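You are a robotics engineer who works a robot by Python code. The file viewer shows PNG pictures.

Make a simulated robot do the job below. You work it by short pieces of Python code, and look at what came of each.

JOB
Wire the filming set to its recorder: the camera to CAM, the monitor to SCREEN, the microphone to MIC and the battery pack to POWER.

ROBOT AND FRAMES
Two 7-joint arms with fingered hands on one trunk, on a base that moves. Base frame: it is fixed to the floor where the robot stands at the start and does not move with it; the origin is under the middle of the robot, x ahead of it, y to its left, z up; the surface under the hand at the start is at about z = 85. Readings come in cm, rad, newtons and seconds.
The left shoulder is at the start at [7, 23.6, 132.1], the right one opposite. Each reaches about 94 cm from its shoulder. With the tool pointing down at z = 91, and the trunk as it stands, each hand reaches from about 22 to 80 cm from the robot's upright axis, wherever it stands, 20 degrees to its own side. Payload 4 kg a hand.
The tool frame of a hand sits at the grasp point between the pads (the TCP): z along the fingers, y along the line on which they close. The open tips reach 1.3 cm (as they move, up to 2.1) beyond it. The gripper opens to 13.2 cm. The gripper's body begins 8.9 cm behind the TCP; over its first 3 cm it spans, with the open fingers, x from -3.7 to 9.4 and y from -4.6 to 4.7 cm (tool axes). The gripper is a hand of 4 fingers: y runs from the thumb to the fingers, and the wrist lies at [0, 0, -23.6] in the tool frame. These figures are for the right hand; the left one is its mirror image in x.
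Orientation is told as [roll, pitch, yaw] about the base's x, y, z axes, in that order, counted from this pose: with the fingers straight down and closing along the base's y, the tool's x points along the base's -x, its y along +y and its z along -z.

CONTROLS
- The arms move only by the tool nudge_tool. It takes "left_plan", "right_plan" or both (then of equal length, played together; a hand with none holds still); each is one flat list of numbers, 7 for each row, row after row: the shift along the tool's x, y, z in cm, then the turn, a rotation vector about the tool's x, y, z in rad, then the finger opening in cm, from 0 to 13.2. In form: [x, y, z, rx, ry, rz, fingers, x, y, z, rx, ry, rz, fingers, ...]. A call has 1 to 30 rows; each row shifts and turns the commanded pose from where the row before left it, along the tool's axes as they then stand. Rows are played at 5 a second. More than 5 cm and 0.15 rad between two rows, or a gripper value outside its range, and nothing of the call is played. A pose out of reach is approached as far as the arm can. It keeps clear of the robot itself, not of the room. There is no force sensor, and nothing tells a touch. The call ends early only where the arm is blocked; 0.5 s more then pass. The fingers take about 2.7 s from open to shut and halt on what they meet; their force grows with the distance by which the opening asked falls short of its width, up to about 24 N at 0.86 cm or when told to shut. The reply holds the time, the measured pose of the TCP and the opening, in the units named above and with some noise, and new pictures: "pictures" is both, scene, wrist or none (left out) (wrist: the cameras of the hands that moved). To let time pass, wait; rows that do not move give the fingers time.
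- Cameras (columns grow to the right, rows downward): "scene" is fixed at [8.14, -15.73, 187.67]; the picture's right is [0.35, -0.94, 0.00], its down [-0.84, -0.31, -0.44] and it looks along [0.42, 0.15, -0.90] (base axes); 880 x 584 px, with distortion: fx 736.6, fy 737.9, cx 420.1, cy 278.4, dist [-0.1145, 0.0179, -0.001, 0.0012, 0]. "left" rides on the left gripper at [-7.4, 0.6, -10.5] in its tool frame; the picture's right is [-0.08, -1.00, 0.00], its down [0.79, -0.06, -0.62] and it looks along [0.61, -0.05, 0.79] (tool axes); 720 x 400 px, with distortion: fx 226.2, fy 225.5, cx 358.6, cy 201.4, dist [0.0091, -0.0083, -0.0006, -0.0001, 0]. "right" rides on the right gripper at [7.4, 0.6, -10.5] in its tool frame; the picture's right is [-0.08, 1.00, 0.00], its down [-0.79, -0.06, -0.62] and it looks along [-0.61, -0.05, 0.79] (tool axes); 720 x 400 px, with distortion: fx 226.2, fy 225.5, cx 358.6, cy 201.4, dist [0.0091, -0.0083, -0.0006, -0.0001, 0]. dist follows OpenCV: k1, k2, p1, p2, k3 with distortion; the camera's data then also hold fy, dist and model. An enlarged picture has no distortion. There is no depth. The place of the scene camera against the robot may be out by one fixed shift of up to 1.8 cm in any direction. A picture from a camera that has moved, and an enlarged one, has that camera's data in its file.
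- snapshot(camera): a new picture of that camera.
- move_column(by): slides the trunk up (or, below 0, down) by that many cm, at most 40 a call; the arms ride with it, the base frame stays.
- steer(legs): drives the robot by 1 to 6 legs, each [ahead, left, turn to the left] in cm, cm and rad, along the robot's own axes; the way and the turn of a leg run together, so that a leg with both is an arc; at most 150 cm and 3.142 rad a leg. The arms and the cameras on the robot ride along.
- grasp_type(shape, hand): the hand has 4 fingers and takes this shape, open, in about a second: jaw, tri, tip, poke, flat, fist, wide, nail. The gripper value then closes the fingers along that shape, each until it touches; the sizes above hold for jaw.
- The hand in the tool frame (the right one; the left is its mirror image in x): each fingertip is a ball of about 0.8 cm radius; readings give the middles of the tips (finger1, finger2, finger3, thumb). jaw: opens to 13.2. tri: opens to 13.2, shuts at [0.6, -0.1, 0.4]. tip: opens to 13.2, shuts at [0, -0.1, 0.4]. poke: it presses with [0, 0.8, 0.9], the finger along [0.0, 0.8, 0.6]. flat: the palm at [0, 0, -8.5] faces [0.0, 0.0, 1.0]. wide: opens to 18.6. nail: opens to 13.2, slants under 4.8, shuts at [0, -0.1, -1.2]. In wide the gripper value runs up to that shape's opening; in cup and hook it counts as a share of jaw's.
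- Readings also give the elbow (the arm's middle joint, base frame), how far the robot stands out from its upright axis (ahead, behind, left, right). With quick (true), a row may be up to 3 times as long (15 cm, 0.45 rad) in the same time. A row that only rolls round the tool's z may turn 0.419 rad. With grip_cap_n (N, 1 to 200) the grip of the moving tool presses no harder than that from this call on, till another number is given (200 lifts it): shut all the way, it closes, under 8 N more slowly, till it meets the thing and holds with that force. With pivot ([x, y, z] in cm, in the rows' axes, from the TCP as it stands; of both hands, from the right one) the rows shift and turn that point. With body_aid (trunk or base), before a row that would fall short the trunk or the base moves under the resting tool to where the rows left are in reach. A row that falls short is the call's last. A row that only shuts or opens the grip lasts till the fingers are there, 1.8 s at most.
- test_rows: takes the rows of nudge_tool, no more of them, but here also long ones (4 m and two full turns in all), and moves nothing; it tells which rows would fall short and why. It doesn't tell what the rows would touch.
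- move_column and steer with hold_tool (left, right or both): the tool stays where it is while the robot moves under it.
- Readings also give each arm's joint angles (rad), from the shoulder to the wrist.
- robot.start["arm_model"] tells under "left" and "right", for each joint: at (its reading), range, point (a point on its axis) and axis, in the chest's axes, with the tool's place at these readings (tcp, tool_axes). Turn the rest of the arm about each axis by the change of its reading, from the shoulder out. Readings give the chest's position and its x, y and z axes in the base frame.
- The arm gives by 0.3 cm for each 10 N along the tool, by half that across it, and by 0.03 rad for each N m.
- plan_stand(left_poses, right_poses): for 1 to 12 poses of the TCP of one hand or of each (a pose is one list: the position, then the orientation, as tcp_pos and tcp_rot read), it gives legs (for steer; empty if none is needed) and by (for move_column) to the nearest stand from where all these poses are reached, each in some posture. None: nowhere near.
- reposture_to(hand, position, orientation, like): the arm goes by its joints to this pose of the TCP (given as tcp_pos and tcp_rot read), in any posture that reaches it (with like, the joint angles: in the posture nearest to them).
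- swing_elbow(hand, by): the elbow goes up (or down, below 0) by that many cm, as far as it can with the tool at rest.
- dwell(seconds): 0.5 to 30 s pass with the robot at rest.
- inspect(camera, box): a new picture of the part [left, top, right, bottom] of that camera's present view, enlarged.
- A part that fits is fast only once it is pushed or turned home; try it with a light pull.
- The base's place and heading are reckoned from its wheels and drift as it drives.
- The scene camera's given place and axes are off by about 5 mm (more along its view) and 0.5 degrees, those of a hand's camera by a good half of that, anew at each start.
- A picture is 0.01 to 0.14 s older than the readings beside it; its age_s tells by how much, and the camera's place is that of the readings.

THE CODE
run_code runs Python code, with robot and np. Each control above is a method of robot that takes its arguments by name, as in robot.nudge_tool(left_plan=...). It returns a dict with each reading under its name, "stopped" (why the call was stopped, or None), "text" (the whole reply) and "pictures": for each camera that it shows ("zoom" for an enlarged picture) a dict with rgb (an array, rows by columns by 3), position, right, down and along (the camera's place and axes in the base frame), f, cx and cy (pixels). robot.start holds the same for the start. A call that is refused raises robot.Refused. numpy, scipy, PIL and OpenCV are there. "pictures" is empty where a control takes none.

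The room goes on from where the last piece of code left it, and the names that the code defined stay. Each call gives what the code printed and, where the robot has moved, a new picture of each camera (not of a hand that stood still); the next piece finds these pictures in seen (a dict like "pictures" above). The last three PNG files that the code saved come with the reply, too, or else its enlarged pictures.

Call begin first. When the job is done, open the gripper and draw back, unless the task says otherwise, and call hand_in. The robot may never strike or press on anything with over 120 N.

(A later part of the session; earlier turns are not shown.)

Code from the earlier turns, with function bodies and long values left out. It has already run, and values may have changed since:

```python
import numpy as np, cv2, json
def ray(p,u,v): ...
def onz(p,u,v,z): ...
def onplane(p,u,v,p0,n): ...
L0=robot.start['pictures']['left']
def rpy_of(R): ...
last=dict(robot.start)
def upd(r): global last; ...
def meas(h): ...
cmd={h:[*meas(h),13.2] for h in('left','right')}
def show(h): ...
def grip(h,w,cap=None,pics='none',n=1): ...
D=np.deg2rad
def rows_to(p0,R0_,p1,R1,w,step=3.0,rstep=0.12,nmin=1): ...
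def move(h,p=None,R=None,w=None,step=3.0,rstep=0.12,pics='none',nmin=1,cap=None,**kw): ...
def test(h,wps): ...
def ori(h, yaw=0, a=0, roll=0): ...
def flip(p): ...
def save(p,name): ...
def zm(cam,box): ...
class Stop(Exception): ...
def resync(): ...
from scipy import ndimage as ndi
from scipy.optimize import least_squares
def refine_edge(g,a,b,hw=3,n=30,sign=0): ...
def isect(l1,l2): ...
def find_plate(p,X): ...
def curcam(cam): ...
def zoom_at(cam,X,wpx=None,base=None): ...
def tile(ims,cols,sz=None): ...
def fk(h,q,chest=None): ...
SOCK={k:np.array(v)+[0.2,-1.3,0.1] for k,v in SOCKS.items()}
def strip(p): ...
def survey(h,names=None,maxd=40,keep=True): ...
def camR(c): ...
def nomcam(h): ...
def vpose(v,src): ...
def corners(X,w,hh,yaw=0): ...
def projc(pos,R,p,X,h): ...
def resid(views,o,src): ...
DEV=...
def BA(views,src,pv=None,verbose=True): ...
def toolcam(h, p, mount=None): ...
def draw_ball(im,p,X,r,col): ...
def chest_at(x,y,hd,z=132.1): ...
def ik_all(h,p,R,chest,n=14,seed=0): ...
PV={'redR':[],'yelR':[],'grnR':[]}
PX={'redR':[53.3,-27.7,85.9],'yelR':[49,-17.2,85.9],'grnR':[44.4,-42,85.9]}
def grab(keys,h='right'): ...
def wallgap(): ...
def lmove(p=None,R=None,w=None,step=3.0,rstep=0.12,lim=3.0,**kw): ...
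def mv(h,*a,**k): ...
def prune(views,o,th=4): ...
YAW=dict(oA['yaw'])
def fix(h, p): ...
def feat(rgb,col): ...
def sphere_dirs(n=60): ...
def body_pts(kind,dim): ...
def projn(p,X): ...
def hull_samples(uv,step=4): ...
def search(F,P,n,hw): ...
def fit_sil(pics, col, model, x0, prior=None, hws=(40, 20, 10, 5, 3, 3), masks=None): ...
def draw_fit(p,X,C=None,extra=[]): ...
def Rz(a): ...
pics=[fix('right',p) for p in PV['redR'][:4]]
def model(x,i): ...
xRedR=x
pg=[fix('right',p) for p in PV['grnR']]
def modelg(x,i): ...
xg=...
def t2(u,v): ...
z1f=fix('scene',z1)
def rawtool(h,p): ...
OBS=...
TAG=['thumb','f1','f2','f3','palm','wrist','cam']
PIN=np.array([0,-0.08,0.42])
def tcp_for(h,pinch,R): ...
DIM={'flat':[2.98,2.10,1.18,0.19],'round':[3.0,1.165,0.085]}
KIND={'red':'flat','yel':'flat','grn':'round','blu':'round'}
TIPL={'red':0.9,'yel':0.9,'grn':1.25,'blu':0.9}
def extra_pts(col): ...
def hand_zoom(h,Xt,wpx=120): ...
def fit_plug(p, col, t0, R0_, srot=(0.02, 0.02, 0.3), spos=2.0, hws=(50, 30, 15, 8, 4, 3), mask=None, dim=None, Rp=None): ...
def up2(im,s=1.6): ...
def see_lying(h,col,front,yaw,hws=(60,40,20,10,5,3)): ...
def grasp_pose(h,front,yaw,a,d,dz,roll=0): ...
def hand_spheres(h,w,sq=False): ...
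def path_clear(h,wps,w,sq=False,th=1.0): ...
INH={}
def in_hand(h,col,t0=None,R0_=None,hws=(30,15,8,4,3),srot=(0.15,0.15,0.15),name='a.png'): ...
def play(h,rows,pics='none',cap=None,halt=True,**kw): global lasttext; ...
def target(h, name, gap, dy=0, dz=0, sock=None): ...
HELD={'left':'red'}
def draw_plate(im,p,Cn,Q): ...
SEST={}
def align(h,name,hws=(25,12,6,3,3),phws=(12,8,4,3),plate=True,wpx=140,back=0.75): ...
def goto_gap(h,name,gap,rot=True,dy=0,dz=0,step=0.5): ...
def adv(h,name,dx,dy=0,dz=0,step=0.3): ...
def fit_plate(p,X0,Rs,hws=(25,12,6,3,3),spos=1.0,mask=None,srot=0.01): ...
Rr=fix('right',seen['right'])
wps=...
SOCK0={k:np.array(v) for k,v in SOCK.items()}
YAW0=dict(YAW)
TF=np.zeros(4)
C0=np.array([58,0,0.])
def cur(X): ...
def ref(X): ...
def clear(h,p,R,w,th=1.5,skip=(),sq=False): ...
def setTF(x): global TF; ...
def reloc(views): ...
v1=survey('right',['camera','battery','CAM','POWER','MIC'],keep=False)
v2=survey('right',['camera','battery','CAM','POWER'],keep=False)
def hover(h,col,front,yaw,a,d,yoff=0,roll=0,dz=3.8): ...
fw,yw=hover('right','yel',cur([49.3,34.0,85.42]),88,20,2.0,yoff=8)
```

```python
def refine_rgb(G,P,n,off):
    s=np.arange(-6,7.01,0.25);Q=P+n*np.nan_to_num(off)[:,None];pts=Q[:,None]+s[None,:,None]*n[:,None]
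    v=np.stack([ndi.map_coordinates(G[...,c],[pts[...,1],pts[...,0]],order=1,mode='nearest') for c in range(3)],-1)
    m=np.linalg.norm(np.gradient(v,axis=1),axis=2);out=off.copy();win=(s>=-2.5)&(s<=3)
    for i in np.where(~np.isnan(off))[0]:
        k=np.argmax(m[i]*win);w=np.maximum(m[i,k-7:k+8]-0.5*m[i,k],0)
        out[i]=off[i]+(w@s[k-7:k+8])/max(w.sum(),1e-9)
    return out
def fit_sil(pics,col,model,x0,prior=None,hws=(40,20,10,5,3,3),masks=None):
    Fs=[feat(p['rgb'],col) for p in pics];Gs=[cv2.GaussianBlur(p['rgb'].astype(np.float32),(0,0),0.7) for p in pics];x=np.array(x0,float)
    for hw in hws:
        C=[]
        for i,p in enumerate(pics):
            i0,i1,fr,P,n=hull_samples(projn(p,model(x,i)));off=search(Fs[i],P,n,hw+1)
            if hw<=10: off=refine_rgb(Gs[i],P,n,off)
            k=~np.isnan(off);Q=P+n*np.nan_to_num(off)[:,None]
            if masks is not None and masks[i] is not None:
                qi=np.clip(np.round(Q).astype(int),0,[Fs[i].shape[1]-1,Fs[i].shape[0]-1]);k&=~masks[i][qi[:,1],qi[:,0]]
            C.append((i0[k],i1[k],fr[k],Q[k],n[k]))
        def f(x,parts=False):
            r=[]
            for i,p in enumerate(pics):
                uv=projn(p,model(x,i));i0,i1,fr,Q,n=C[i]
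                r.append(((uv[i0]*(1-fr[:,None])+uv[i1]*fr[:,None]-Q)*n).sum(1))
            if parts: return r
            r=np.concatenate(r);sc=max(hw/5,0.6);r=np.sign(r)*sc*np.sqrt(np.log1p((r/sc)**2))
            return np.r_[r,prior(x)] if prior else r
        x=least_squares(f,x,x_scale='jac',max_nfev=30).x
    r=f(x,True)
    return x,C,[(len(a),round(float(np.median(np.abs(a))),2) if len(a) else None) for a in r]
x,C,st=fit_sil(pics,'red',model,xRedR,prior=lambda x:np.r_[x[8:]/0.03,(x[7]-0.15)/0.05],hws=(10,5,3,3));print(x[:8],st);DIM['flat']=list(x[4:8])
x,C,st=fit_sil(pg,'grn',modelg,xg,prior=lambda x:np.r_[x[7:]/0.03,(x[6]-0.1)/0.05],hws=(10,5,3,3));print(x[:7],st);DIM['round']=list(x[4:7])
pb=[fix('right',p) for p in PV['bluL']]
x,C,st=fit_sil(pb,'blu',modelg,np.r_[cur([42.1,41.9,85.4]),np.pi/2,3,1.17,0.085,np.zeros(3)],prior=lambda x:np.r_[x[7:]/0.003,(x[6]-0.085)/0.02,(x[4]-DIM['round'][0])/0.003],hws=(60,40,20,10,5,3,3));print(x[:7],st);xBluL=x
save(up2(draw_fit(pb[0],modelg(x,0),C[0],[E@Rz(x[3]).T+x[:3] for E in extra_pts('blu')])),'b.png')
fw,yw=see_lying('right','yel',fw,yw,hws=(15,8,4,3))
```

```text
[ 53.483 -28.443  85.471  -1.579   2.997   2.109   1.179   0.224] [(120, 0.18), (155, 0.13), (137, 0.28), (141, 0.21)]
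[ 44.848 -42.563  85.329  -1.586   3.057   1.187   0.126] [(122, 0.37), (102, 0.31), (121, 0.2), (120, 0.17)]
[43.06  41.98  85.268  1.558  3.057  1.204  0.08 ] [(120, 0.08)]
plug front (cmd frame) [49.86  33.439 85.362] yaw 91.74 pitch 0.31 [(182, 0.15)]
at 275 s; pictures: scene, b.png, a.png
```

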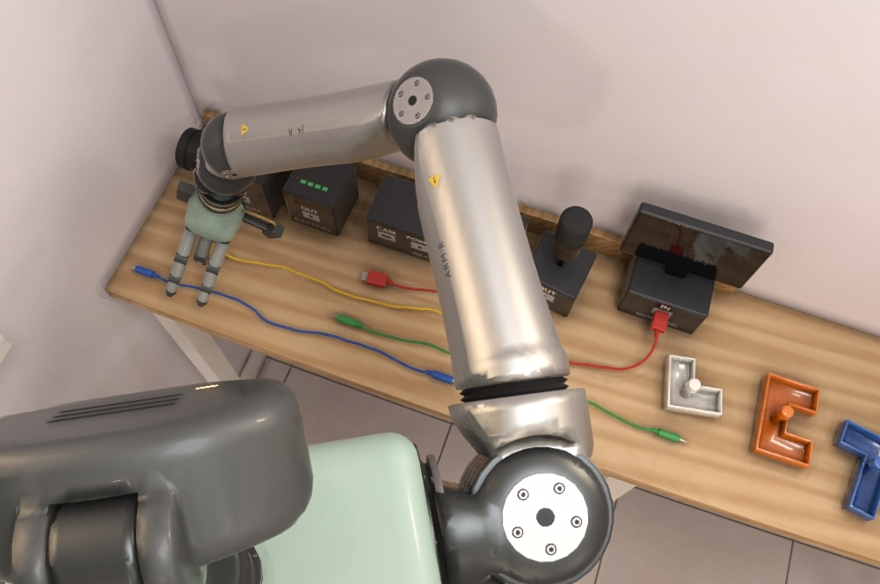

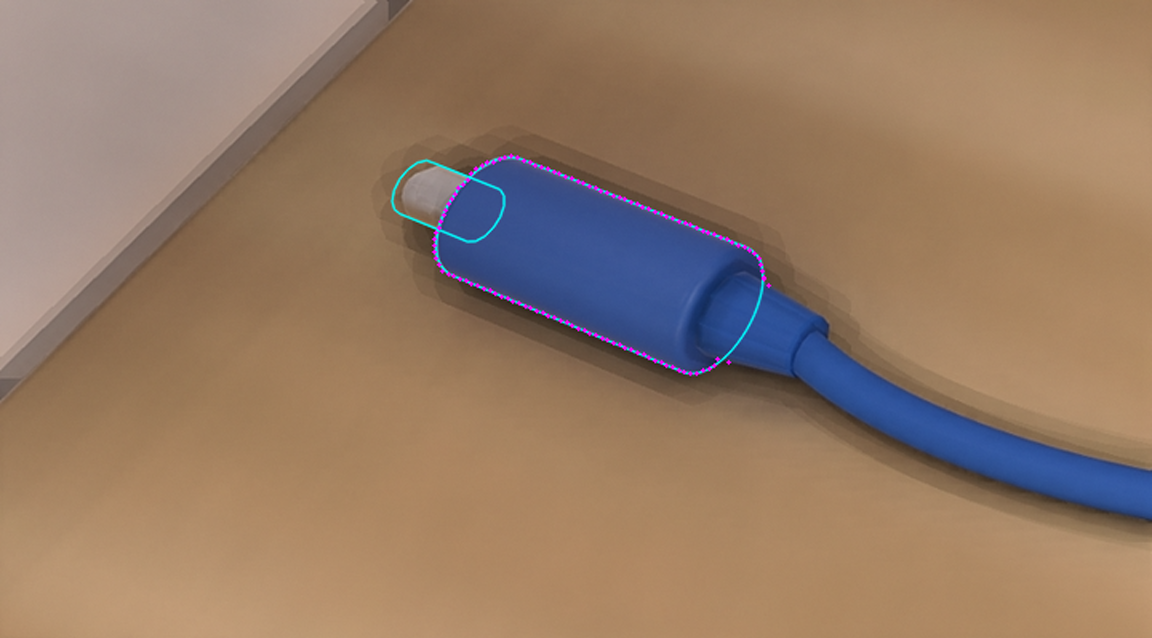

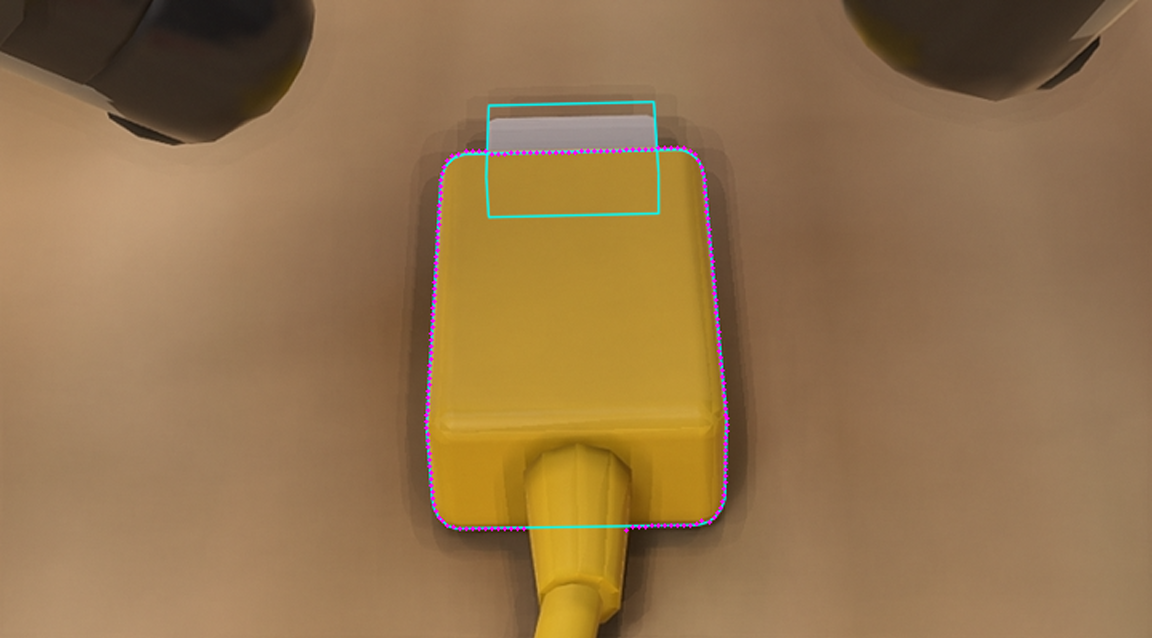

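```python
DIM['round']=[3.02,1.19,0.09]
def gpose(h,front,yaw,a,d,dz,yoff=0,roll=0):
    R=ori(h,yaw+yoff,a,roll);return tcp_for(h,np.array(front)-d*Rz(D(yaw))[:,0]+[0,0,dz],R),R
def pinch_rel(h,fw,yw):
    v=Rz(D(yw)).T@(cmd[h][0]+cmd[h][1]@PIN-fw);print('pinch rel plug front',v,'meas-cmd',np.array(last[h+'_tcp_pos'])-cmd[h][0]);return v
P,R=gpose('right',fw,yw,20,2.0,1.3,8);print(clear('right',P-[0,0,.6],R,3.4))
move('right',P+[0,0,1.5],R,step=1.5);move('right',P,R,step=0.7)
fw,yw=see_lying('right','yel',fw,yw,hws=(15,8,4,3));pinch_rel('right',fw,yw)
P,R=gpose('right',fw,yw,20,2.0,0.5,8);move('right',P,R,step=0.3)
fw2,yw2=see_lying('right','yel',fw,yw,hws=(25,15,8,4,3));pinch_rel('right',fw2,yw2)
```

```text
[('table', 'thumb', 0.44), ('table', 'f1', 0.86), ('table', 'f2', 0.42)]
plug front (cmd frame) [49.77  33.461 85.426] yaw 91.97 pitch 0.4 [(144, 0.21)]
pinch rel plug front [-2.025 -0.081  1.236] meas-cmd [ 0.074 -0.185 -0.027]
plug front (cmd frame) [49.778 33.393 85.227] yaw 91.66 pitch 0.46 [(144, 0.2)]
pinch rel plug front [-1.932 -0.005  0.7  ] meas-cmd [ 0.135 -0.126  0.209]
at 279 s; pictures: scene, right, a.png
```

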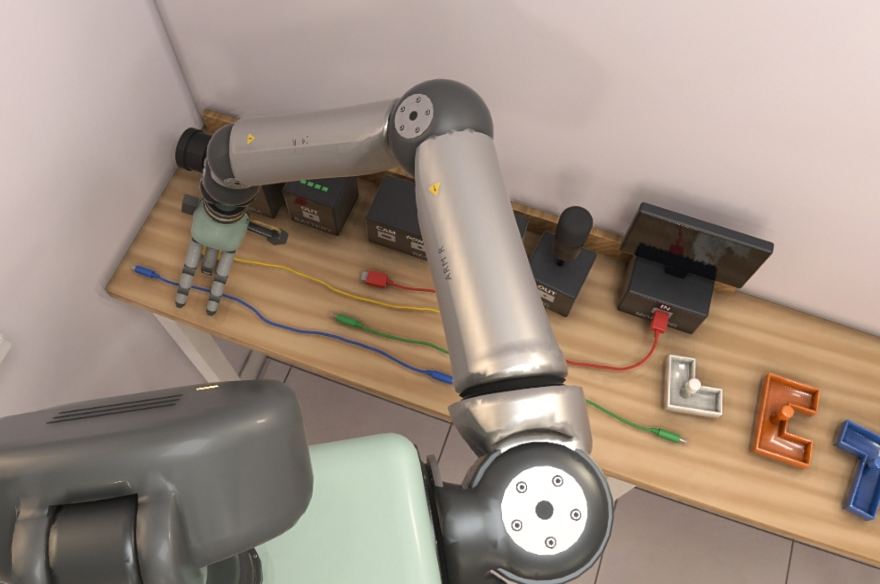

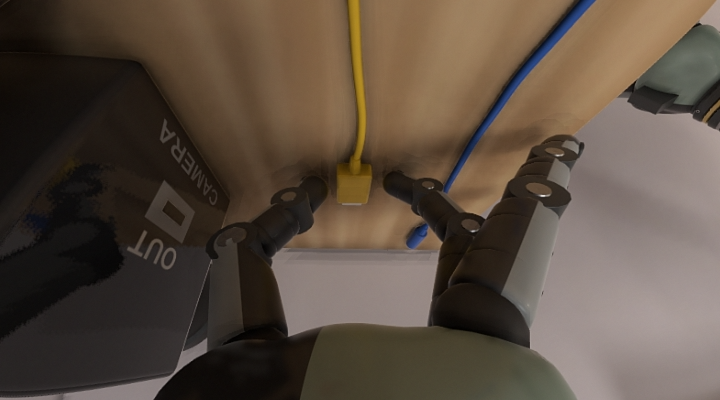

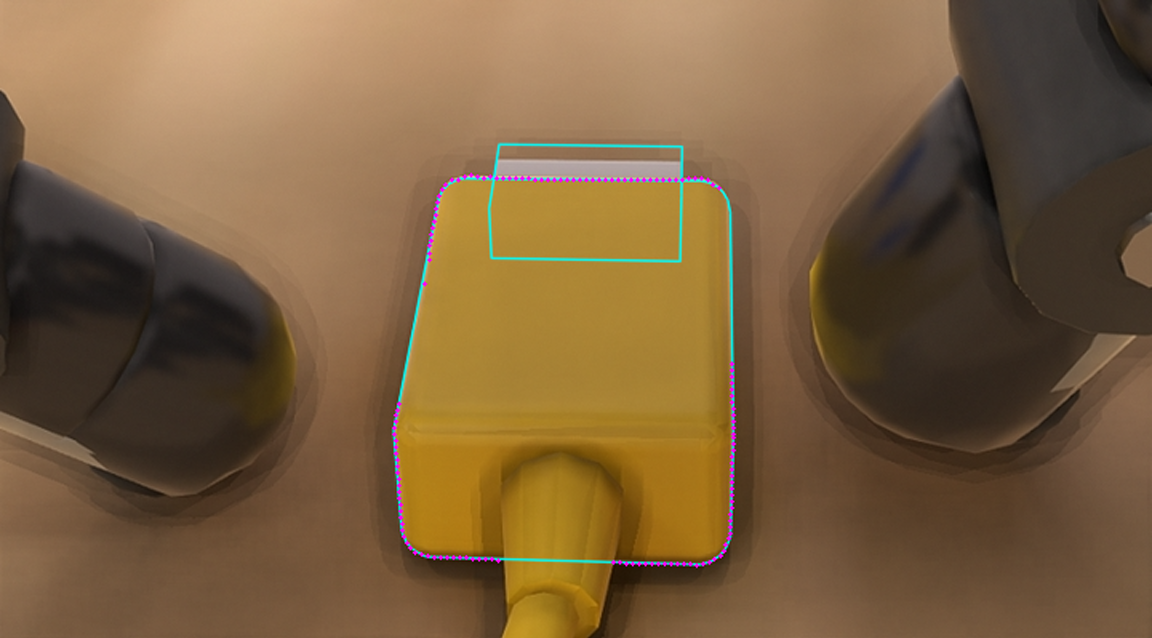

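```python
def feat(rgb,col):
    f=cv2.GaussianBlur(rgb.astype(np.float32),(0,0),0.7);R,G,B=f[...,0],f[...,1],f[...,2];S=R+G+B+30
    if col=='red': return np.clip((R-1.75*G)/S*5+0.4,0,1)
    if col=='yel': return np.clip(((G-B)/S-0.105)/0.11,0,1)
    if col=='grn': return np.clip(((G-R)/S+0.02)/0.16,0,1)
    if col=='blu': return np.clip(((B-R)/S-0.02)/0.2,0,1)
def close_lift(h,col,fw,yw,cap1=12):
    HELD[h]=col;P,R=cmd[h][0],cmd[h][1];INH[h]=(R.T@(fw-P),R.T@Rz(D(yw)))
    w=0.9 if KIND[col]=='flat' else 0.0
    grip(h,w,cap=cap1,n=4);print('closed',last[h+'_width'],last[h+'_fingertips'])
    _,_,im0=in_hand(h,col,name=None)
    mv(h,cmd[h][0]+[0,0,2],step=0.5);upd(robot.dwell(seconds=0.6))
    _,_,im1=in_hand(h,col,name=None);print('lifted',last[h+'_width'])
    grip(h,w,cap=200,n=4);upd(robot.dwell(seconds=1))
    _,_,im2=in_hand(h,col,name=None);print('full',last[h+'_width'],last[h+'_fingertips'])
    save(tile([i[:396] for i in(im0,im1,im2)],2),'a.png')
close_lift('right','yel',fw2,yw2)
```

```text
closed 1.87 [[2.25, 8.96, -0.23], [0.01, 1.49, 0.37], [-2.34, 8.99, -0.33], [0.0, -1.83, 0.34]]
in hand [-1.546 -0.267  1.675] pinch in plug frame [-1.887  0.016  0.663] world rpy [ 0.661 -0.376 94.547] [(106, 0.19)]
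in hand [-1.582 -0.165  1.746] pinch in plug frame [-1.921 -0.071  0.757] world rpy [-3.182 -1.623 96.602] [(156, 0.16)]
lifted 1.77
in hand [-1.585 -0.149  1.707] pinch in plug frame [-1.91  -0.064  0.724] world rpy [-2.593 -1.752 97.001] [(147, 0.15)]
full 1.76 [[2.32, 7.8, 0.42], [0.01, 1.51, 0.56], [-2.25, 7.84, 0.36], [-0.02, -1.77, 0.38]]
at 284 s; pictures: scene, right, a.png
```

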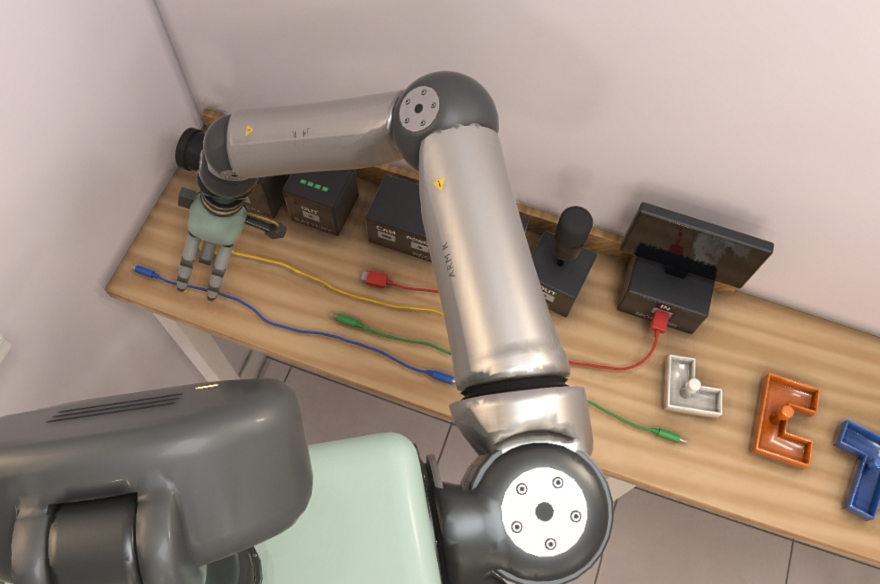

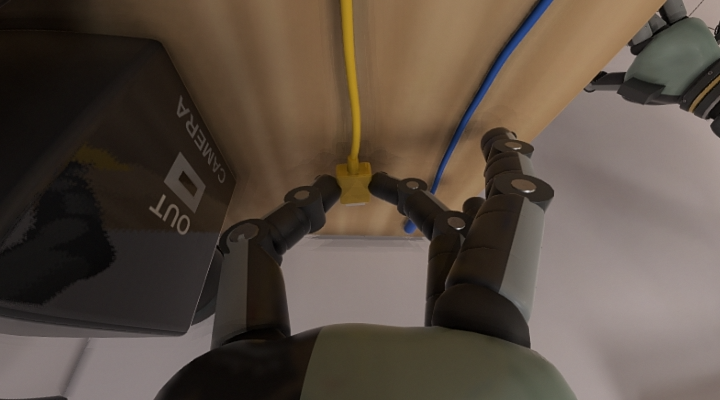

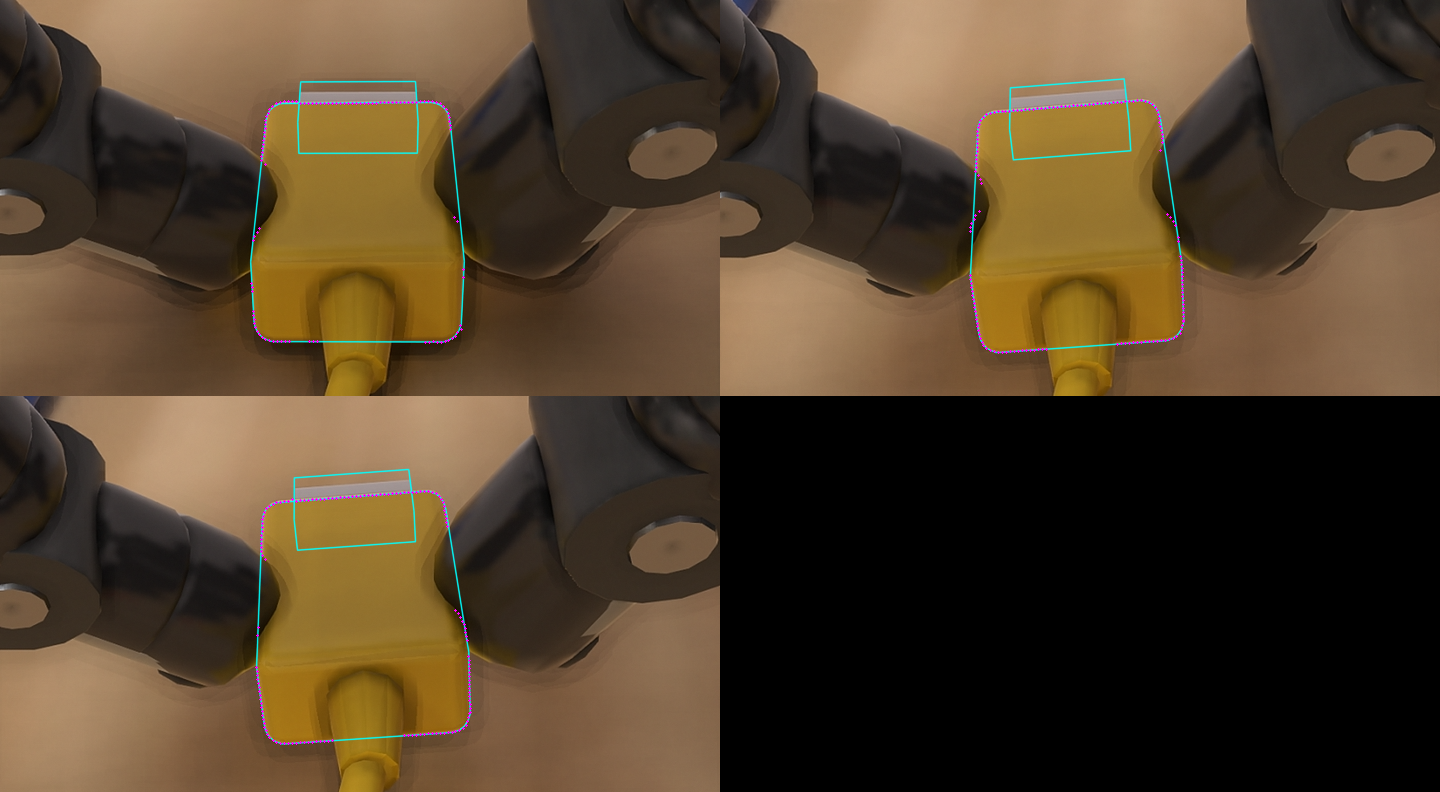

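```python
Pm,Rm_=target('right','camera',2.0)
wps=[([49.5,31.3,91.5],cmd['right'][1]),([50,31,92],ori('right',50,20)),(Pm+[-0.7,0,1.5],Rm_),(Pm,Rm_)]
res=path_clear('right',wps,1.8,True);test('right',wps+[target('right','camera',-0.9)]);print(clear('right',*target('right','camera',-0.9),1.8,sq=True))
if min(list(res.values())+[9])>0.5:
    for p_,R_ in wps: move('right',p_,R_,step=1.5,rstep=0.08)
    tip,E=align('right','camera',phws=(25,12,8,4,3))
```

```text
path clearance {}
every row is in reach
right fingertips at the last pose, as now bent (base frame): [[54.4, 37.6, 89.2], [56.8, 31.4, 89.5], [58.8, 37.7, 90.6], [56.8, 28.1, 89.6]]
[('camera', 'thumb', 0.94), ('camera', 'f2', 1.14), ('camera', 'f3', 0.5), ('lens', 'f3', 0.2)]
tip rel socket [-1.852 -0.086  0.087] rpy [-0.235 -1.003  1.863] | sock cmd [58.452 30.136 88.766] pinch [-1.886 -0.055  0.711] [(137, 0.15)] (array([36, 36, 36, 36]), 0.1)
   meas-cmd [ 0.065 -0.1    0.063] [-0.499 -0.353 -0.209] w 1.76
at 291 s; pictures: scene, right, a.png
```

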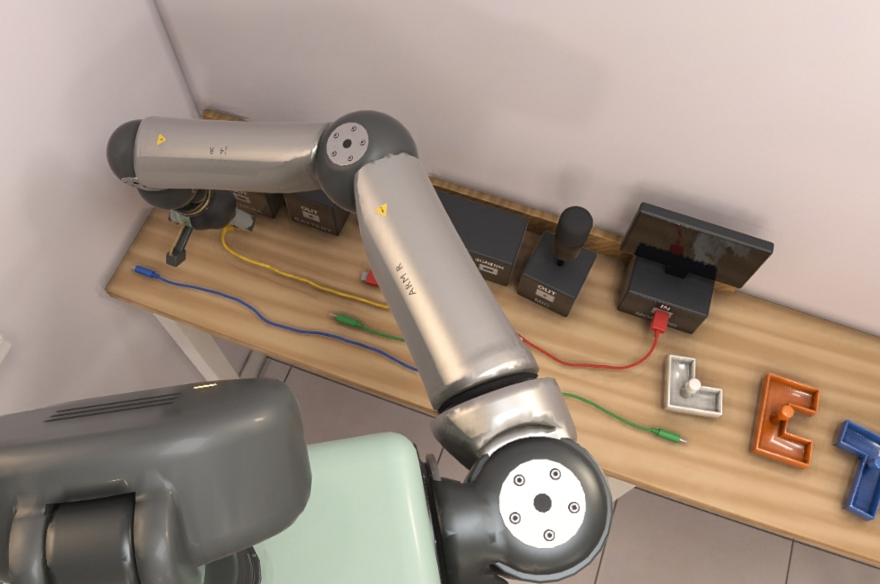

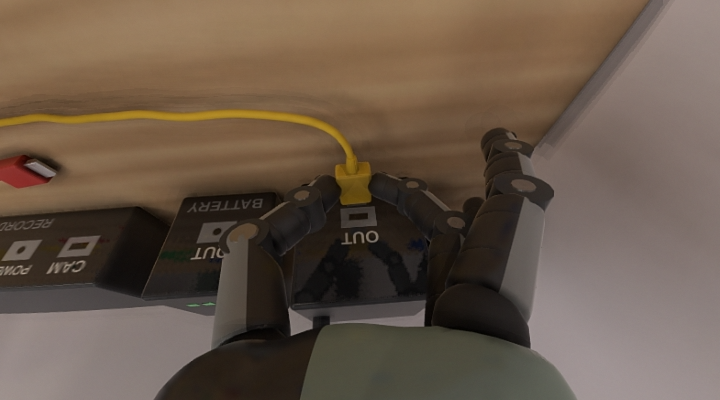

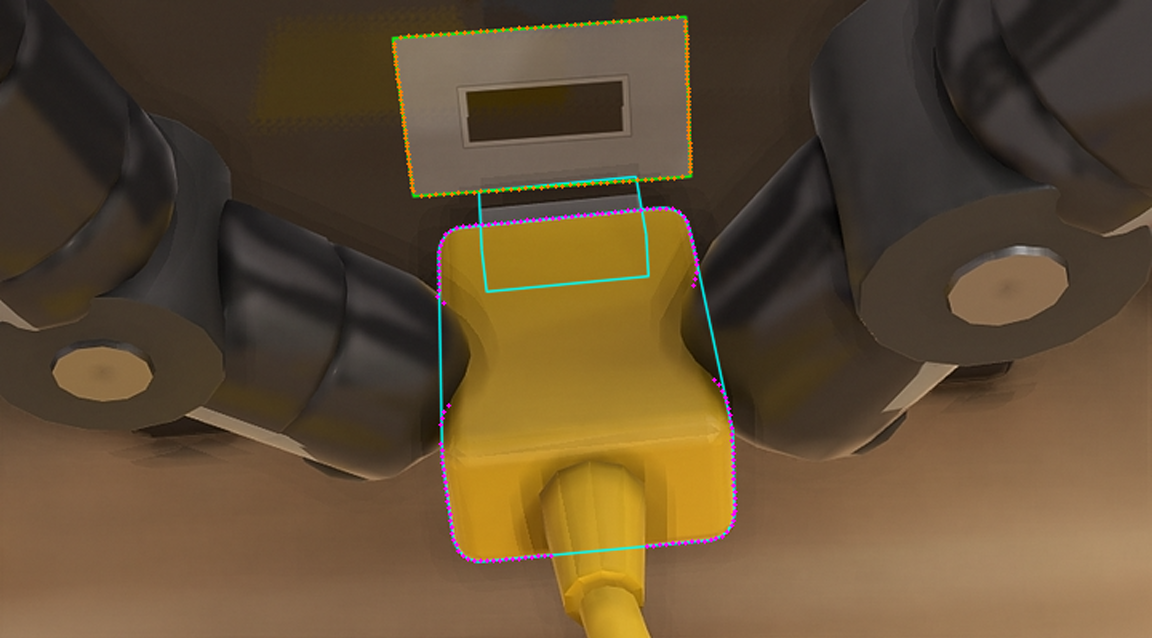

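```python
L0f=fix('left',L0)
def tang(p,u,v):
    o,d=ray(p,u,v);n=np.array([-d[2],d[0]]);n/=np.linalg.norm(n);return n,n@o[[0,2]],onz(p,u,v,90.2)[1]
for nm,obs in [('hood',[(L0f,256,46.5),(L0f,256,100),(z1f,135,76),(z1f,95,249)]),('barrel',[(L0f,275,51),(L0f,275,99),(z1f,190,103),(z1f,145,258)])]:
    T=[tang(*o) for o in obs]
    s=least_squares(lambda x:[abs(n@x[:2]-c)-x[2] for n,c,_ in T]+[(x[1]-90.2)*0.05],[62,90.2,3]);print(nm,s.x,s.fun,[round(t[2],1) for t in T])
goto_gap('right','camera',1.0);tip,E=align('right','camera',hws=(14,8,4,3))
goto_gap('right','camera',0.3,rot=False);tip,E=align('right','camera',hws=(14,8,4,3))
```

```text
hood [62.05 91.35  3.35] [-0.067 -0.056  0.07   0.053  0.058] [np.float64(41.7), np.float64(43.1), np.float64(43.3), np.float64(40.9)]
barrel [62.053 91.249  3.037] [-0.072 -0.061  0.075  0.058  0.052] [np.float64(39.3), np.float64(40.2), np.float64(40.6), np.float64(38.9)]
tip rel socket [-0.963  0.016  0.02 ] rpy [0.035 0.137 0.221] | sock cmd [58.411 30.133 88.739] pinch [-1.884 -0.055  0.711] [(138, 0.15)] (array([36, 36,  3, 36]), 0.02)
   meas-cmd [ 0.07  -0.033  0.069] [-0.256 -0.092 -0.039] w 1.76
tip rel socket [-0.27  -0.067 -0.037] rpy [ 0.073 -0.526 -0.435] | sock cmd [58.39  30.173 88.81 ] pinch [-1.884 -0.059  0.71 ] [(140, 0.15)] (array([36, 34,  0, 35]), 0.03)
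   meas-cmd [ 0.177 -0.17  -0.071] [-0.256 -0.092 -0.139] w 1.76
at 294 s; pictures: scene, right, a.png
```

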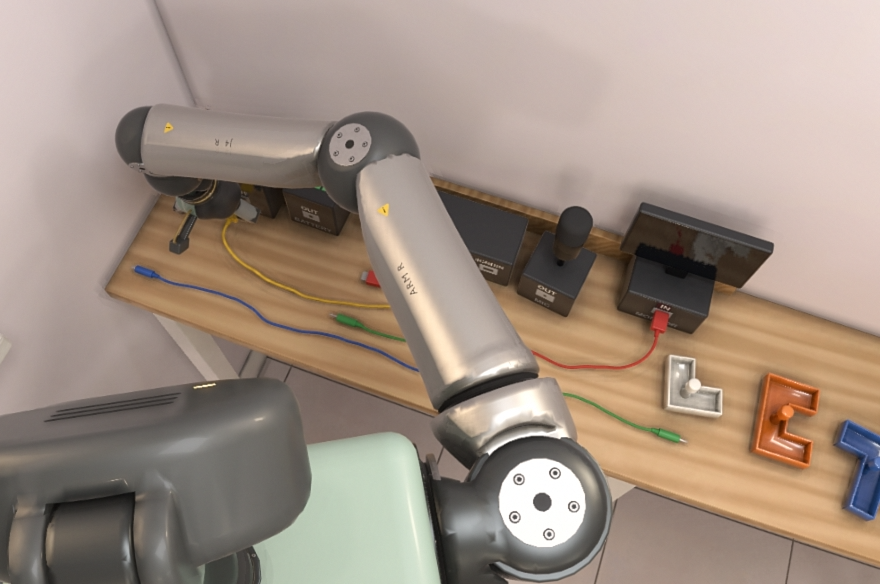

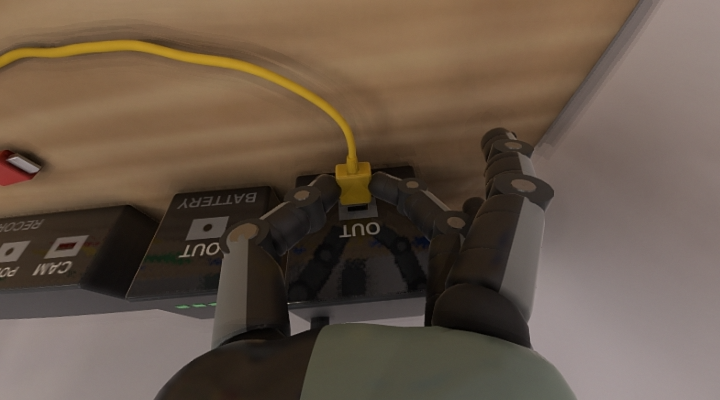

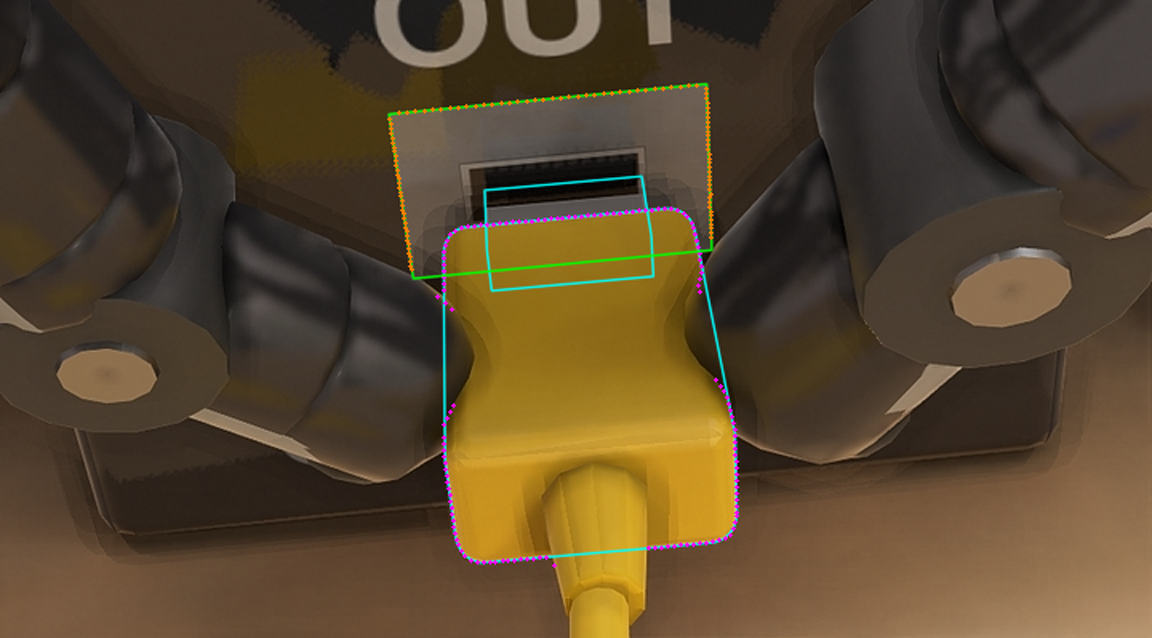

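```python
def insert(h,name,tip,E,stop_depth=None,maxlag=0.75,nmax=14,dx=0.22):
    col=HELD[h];full=TIPL[col];Rs=Rz(YAW[DEV[name]]);S0_=SEST[h,name].copy();stop_depth=stop_depth or full-0.03
    for i in range(nmax):
        lag=(Rs.T@(SEST[h,name]-S0_))[0]
        if tip[0]>=stop_depth: print('reached depth');break
        if abs(E[1])>7 or abs(E[2])>6: print('plug tilted');break
        if tip[0]<0.08:
            dy,dz=-tip[1],-tip[2];d=dx if tip[0]>-0.25 and np.hypot(dy,dz)<0.08 else (-0.12-tip[0] if tip[0]<-0.2 else 0)
        else:
            L=1.9+full-tip[0];dy=np.clip(0.7*L*D(E[2]),-.08,.08);dz=np.clip(-1.0*L*D(E[1]+0.5),-.13,.08);d=dx if lag<maxlag else 0
            if lag>=maxlag and abs(E[1]+0.5)<1 and abs(E[2])<1: print('lag limit');break
            if KIND[col]=='flat' and lag<maxlag and tip[0]>0.2: dz-=0.02
        adv(h,name,d,dy,dz);print('step',round(d,2),round(dy,2),round(dz,2),'lag before',round(lag,2))
        if tip[0]>0.2: SEST[h,name]=SEST[h,name]+Rs@[0.5*d,0,0]
        tip,E=align(h,name,hws=(16,8,5,3,3))
    print('lag',(Rs.T@(SEST[h,name]-S0_)))
    return tip,E,S0_
tip,E,Sfree=insert('right','camera',tip,E)
```

```text
step 0.15 0.07 0.04 lag before 0.0
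tip rel socket [-0.135  0.007  0.002] rpy [-0.232 -0.557 -0.479] | sock cmd [58.408 30.171 88.802] pinch [-1.886 -0.071  0.717] [(137, 0.16)] (array([36, 30,  0, 32]), 0.03)
   meas-cmd [ 0.166 -0.152 -0.039] [-0.256 -0.092 -0.139] w 1.75
step 0.22 -0.01 -0.0 lag before 0.02
tip rel socket [ 0.025 -0.011  0.07 ] rpy [-0.304 -1.661 -0.662] | sock cmd [58.463 30.171 88.79 ] pinch [-1.869 -0.072  0.712] [(139, 0.13)] (array([36, 27,  0, 30]), 0.03)
   meas-cmd [ 0.076 -0.179  0.093] [-0.256 -0.092 -0.139] w 1.75
step 0.22 0.01 -0.07 lag before 0.07
tip rel socket [0.16  0.011 0.071] rpy [-0.701 -2.416 -1.083] | sock cmd [58.524 30.169 88.788] pinch [-1.837 -0.106  0.677] [(131, 0.16)] (array([36, 23,  0, 27]), 0.04)
   meas-cmd [ 0.036 -0.054  0.034] [-0.251  0.108 -0.138] w 1.7
step 0.22 -0.03 0.08 lag before 0.13
tip rel socket [0.214 0.025 0.071] rpy [-0.945 -1.392 -1.15 ] | sock cmd [58.67  30.122 88.826] pinch [-1.828 -0.119  0.67 ] [(131, 0.13)] (array([36, 21,  0, 23]), 0.03)
   meas-cmd [-0.153 -0.033  0.064] [0.038 0.201 0.151] w 1.71
step 0.22 -0.04 0.02 lag before 0.28
tip rel socket [0.301 0.023 0.071] rpy [-0.923  0.084 -0.837] | sock cmd [58.775 30.106 88.78 ] pinch [-1.818 -0.124  0.665] [(129, 0.13)] (array([36, 17,  0, 22]), 0.04)
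   meas-cmd [-0.192 -0.121  0.013] [-0.054  0.403  0.321] w 1.71
step 0.22 -0.03 -0.05 lag before 0.39
tip rel socket [0.356 0.022 0.07 ] rpy [-0.972 -0.563 -1.249] | sock cmd [58.923 30.056 88.774] pinch [-1.794 -0.122  0.657] [(131, 0.15)] (array([36, 16,  0, 21]), 0.04)
   meas-cmd [-0.402 -0.09   0.019] [-0.054  0.403  0.321] w 1.75
step 0.22 -0.04 -0.02 lag before 0.54
tip rel socket [0.448 0.02  0.073] rpy [-1.02  -1.092 -1.088] | sock cmd [59.034 30.03  88.789] pinch [-1.773 -0.126  0.646] [(131, 0.14)] (array([36, 15,  0, 16]), 0.05)
   meas-cmd [-0.42  -0.017 -0.014] [-0.147  0.505  0.292] w 1.76
step 0.22 -0.03 0.0 lag before 0.65
tip rel socket [0.805 0.015 0.054] rpy [-0.947  0.55  -0.845] | sock cmd [58.893 30.023 88.727] pinch [-1.787 -0.131  0.654] [(131, 0.15)] (array([36,  7,  0, 14]), 0.05)
   meas-cmd [-0.38   0.031  0.012] [-0.238  0.707  0.462] w 1.76
step 0.22 -0.02 -0.06 lag before 0.51
tip rel socket [0.861 0.018 0.054] rpy [-0.918  0.074 -0.494] | sock cmd [59.047 30.012 88.696] pinch [-1.773 -0.129  0.652] [(131, 0.16)] (array([36,  8,  0, 13]), 0.05)
   meas-cmd [-0.539  0.047  0.228] [-0.242  0.607  0.762] w 1.76
step 0.22 -0.01 -0.04 lag before 0.66
tip rel socket [0.869 0.018 0.065] rpy [-0.894 -0.699 -0.449] | sock cmd [59.244 29.994 88.685] pinch [-1.749 -0.126  0.648] [(131, 0.13)] (array([36,  6,  0, 12]), 0.08)
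   meas-cmd [-0.729  0.065  0.238] [-0.141  0.805  0.492] w 1.76
lag limit
lag [ 0.858 -0.156 -0.126]
at 304 s; pictures: scene, right, a.png
```

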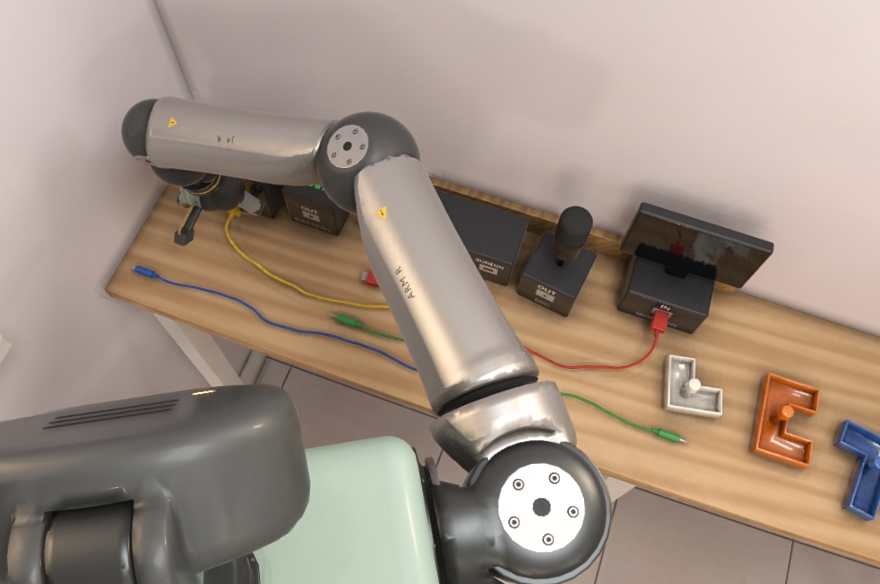

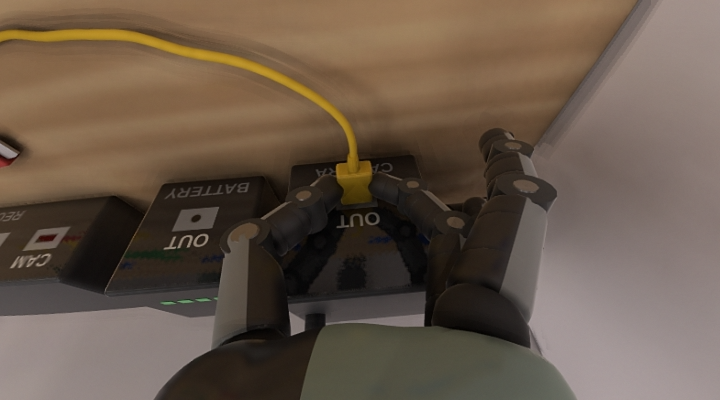

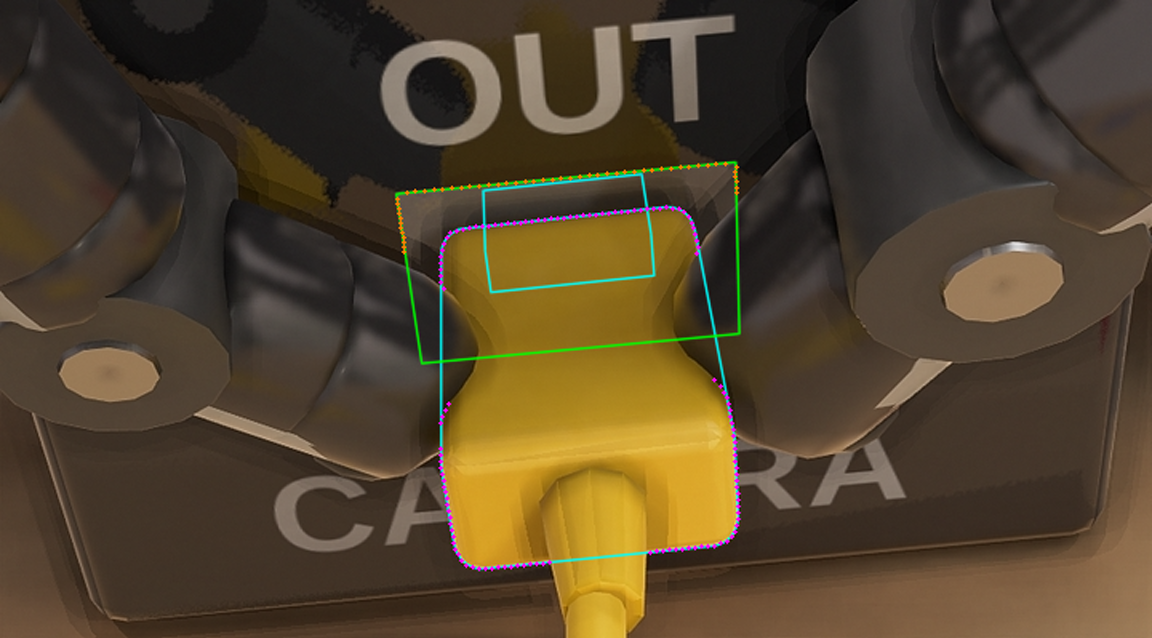

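```python
def pull_release(h,name,Sfree,wopen,pull=0.2,release=True):
    Rs=Rz(YAW[DEV[name]]);lag=Rs.T@(SEST[h,name]-Sfree)
    for dx,dy,dz in((-lag[0],-lag[1]*0.7,-lag[2]*0.7),(-pull-0.08,0,0),(pull+0.5,0,-0.03),(-0.42,0,0.03)):
        adv(h,name,dx,dy,dz);SEST[h,name]=SEST[h,name]+Rs@[0.85*dx,0.8*dy,0.8*dz];tip,E=align(h,name,hws=(14,8,5,3,3))
        print('   lag now',Rs.T@(SEST[h,name]-Sfree))
    if release:
        grip(h,wopen,n=2);upd(robot.dwell(seconds=0.5));print('released');align(h,name,hws=(14,8,5,3,3))
pull_release('right','camera',Sfree,3.1)
```

```text
tip rel socket [0.87  0.024 0.065] rpy [-0.974 -1.286 -0.07 ] | sock cmd [58.474 30.147 88.784] pinch [-1.83  -0.139  0.665] [(129, 0.14)] (array([36, 10,  0, 14]), 0.04)
   meas-cmd [ 0.037 -0.128  0.01 ] [0.033 0.001 0.051] w 1.75
   lag now [ 0.085 -0.023 -0.026]
tip rel socket [0.87  0.025 0.061] rpy [-0.885 -1.187  0.001] | sock cmd [58.227 30.155 88.781] pinch [-1.863 -0.136  0.669] [(129, 0.13)] (array([36,  9,  0, 16]), 0.04)
   meas-cmd [ 0.276 -0.135  0.02 ] [-0.163 -0.194  0.091] w 1.75
   lag now [-0.162 -0.022 -0.029]
tip rel socket [0.87  0.022 0.071] rpy [-0.945 -1.416 -0.282] | sock cmd [58.855 30.121 88.763] pinch [-1.789 -0.13   0.657] [(131, 0.13)] (array([36,  9,  0, 14]), 0.06)
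   meas-cmd [-0.343 -0.106  0.05 ] [0.046 0.601 0.551] w 1.76
   lag now [ 0.466 -0.039 -0.048]
tip rel socket [0.876 0.023 0.062] rpy [-0.931 -1.307 -0.168] | sock cmd [58.466 30.122 88.784] pinch [-1.827 -0.117  0.67 ] [(131, 0.15)] (array([36,  9,  0, 14]), 0.05)
   meas-cmd [ 0.047 -0.098  0.02 ] [-0.249  0.208  0.062] w 1.72
   lag now [ 0.077 -0.048 -0.026]
released
tip rel socket [0.871 0.026 0.062] rpy [-0.991 -1.234  0.09 ] | sock cmd [58.378 30.08  88.785] pinch [-1.737 -0.063  0.665] [(170, 0.13)] (array([36, 36,  2, 36]), 0.06)
   meas-cmd [ 0.217 -0.048  0.04 ] [-0.251  0.108 -0.138] w 3.28
at 312 s; pictures: scene, right, a.png
```

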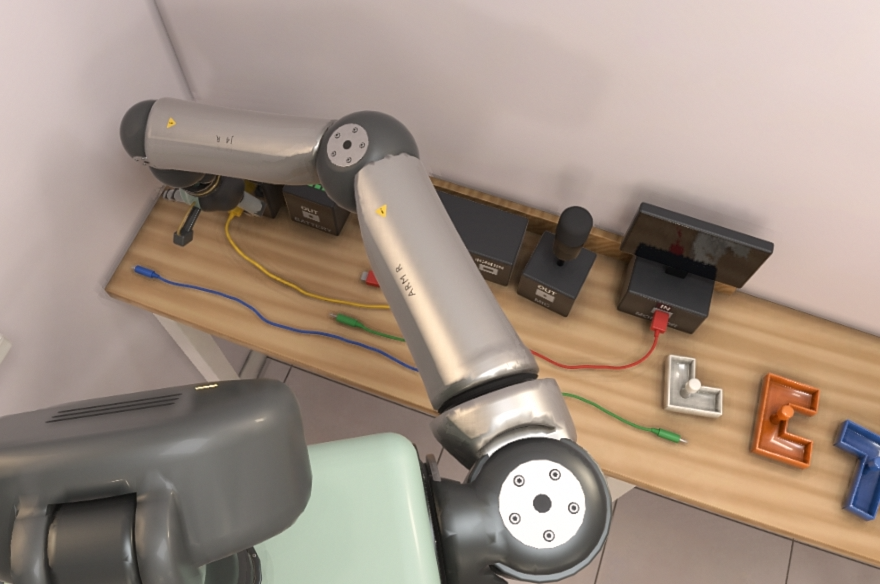

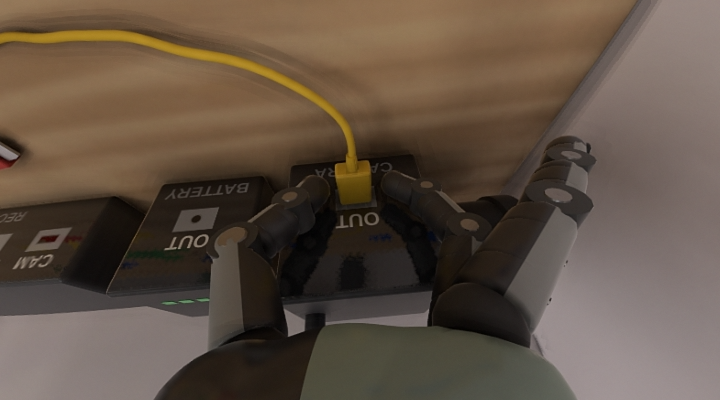

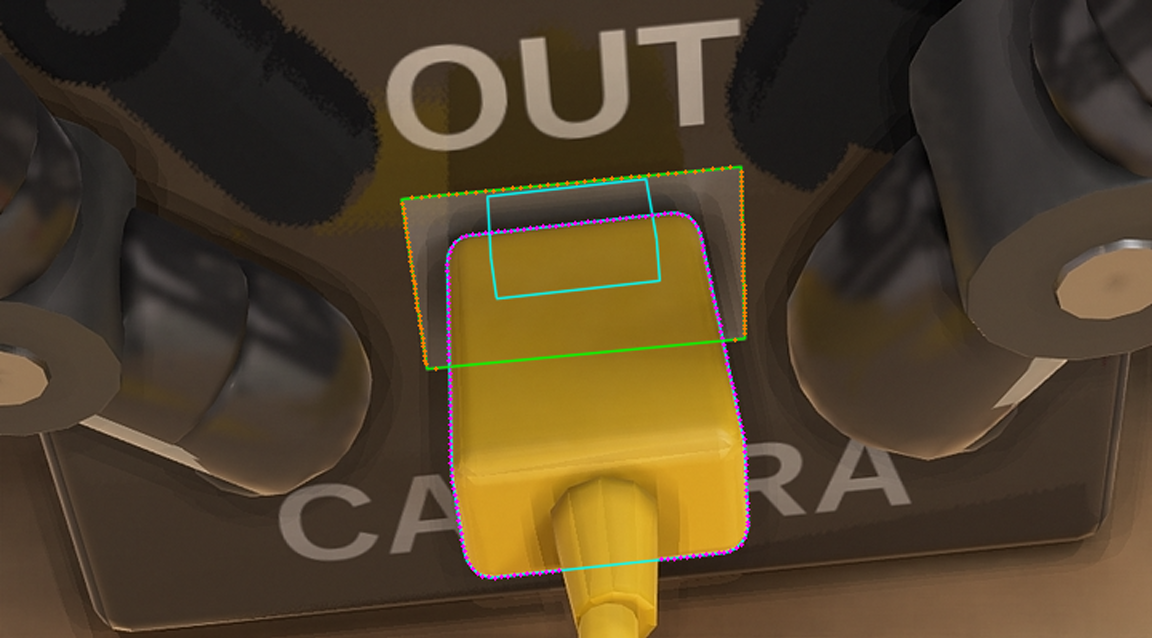

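```python
move('right',cmd['right'][0]+[-1,0,2.5],step=1);move('right',[48,31,96],step=2)
grip('right',2.5,n=2)
move('right',[48,29,95],ori('right',75,20));upd(robot.dwell(seconds=0.5))
p=zoom_at('right',SOCK['camera']+[-1.5,0,0]);save(up2(p['rgb']),'b.png')
fw,yw=hover('right','blu',np.array([43.06,41.6,85.4]),89.3,20,2.0)
```

```text
at grasp []
path clearance {}
plug front (cmd frame) [42.85  41.778 85.542] yaw 89.37 pitch -0.05 [(139, 0.11)]
at 322 s; pictures: scene, right, b.png, a.png
```

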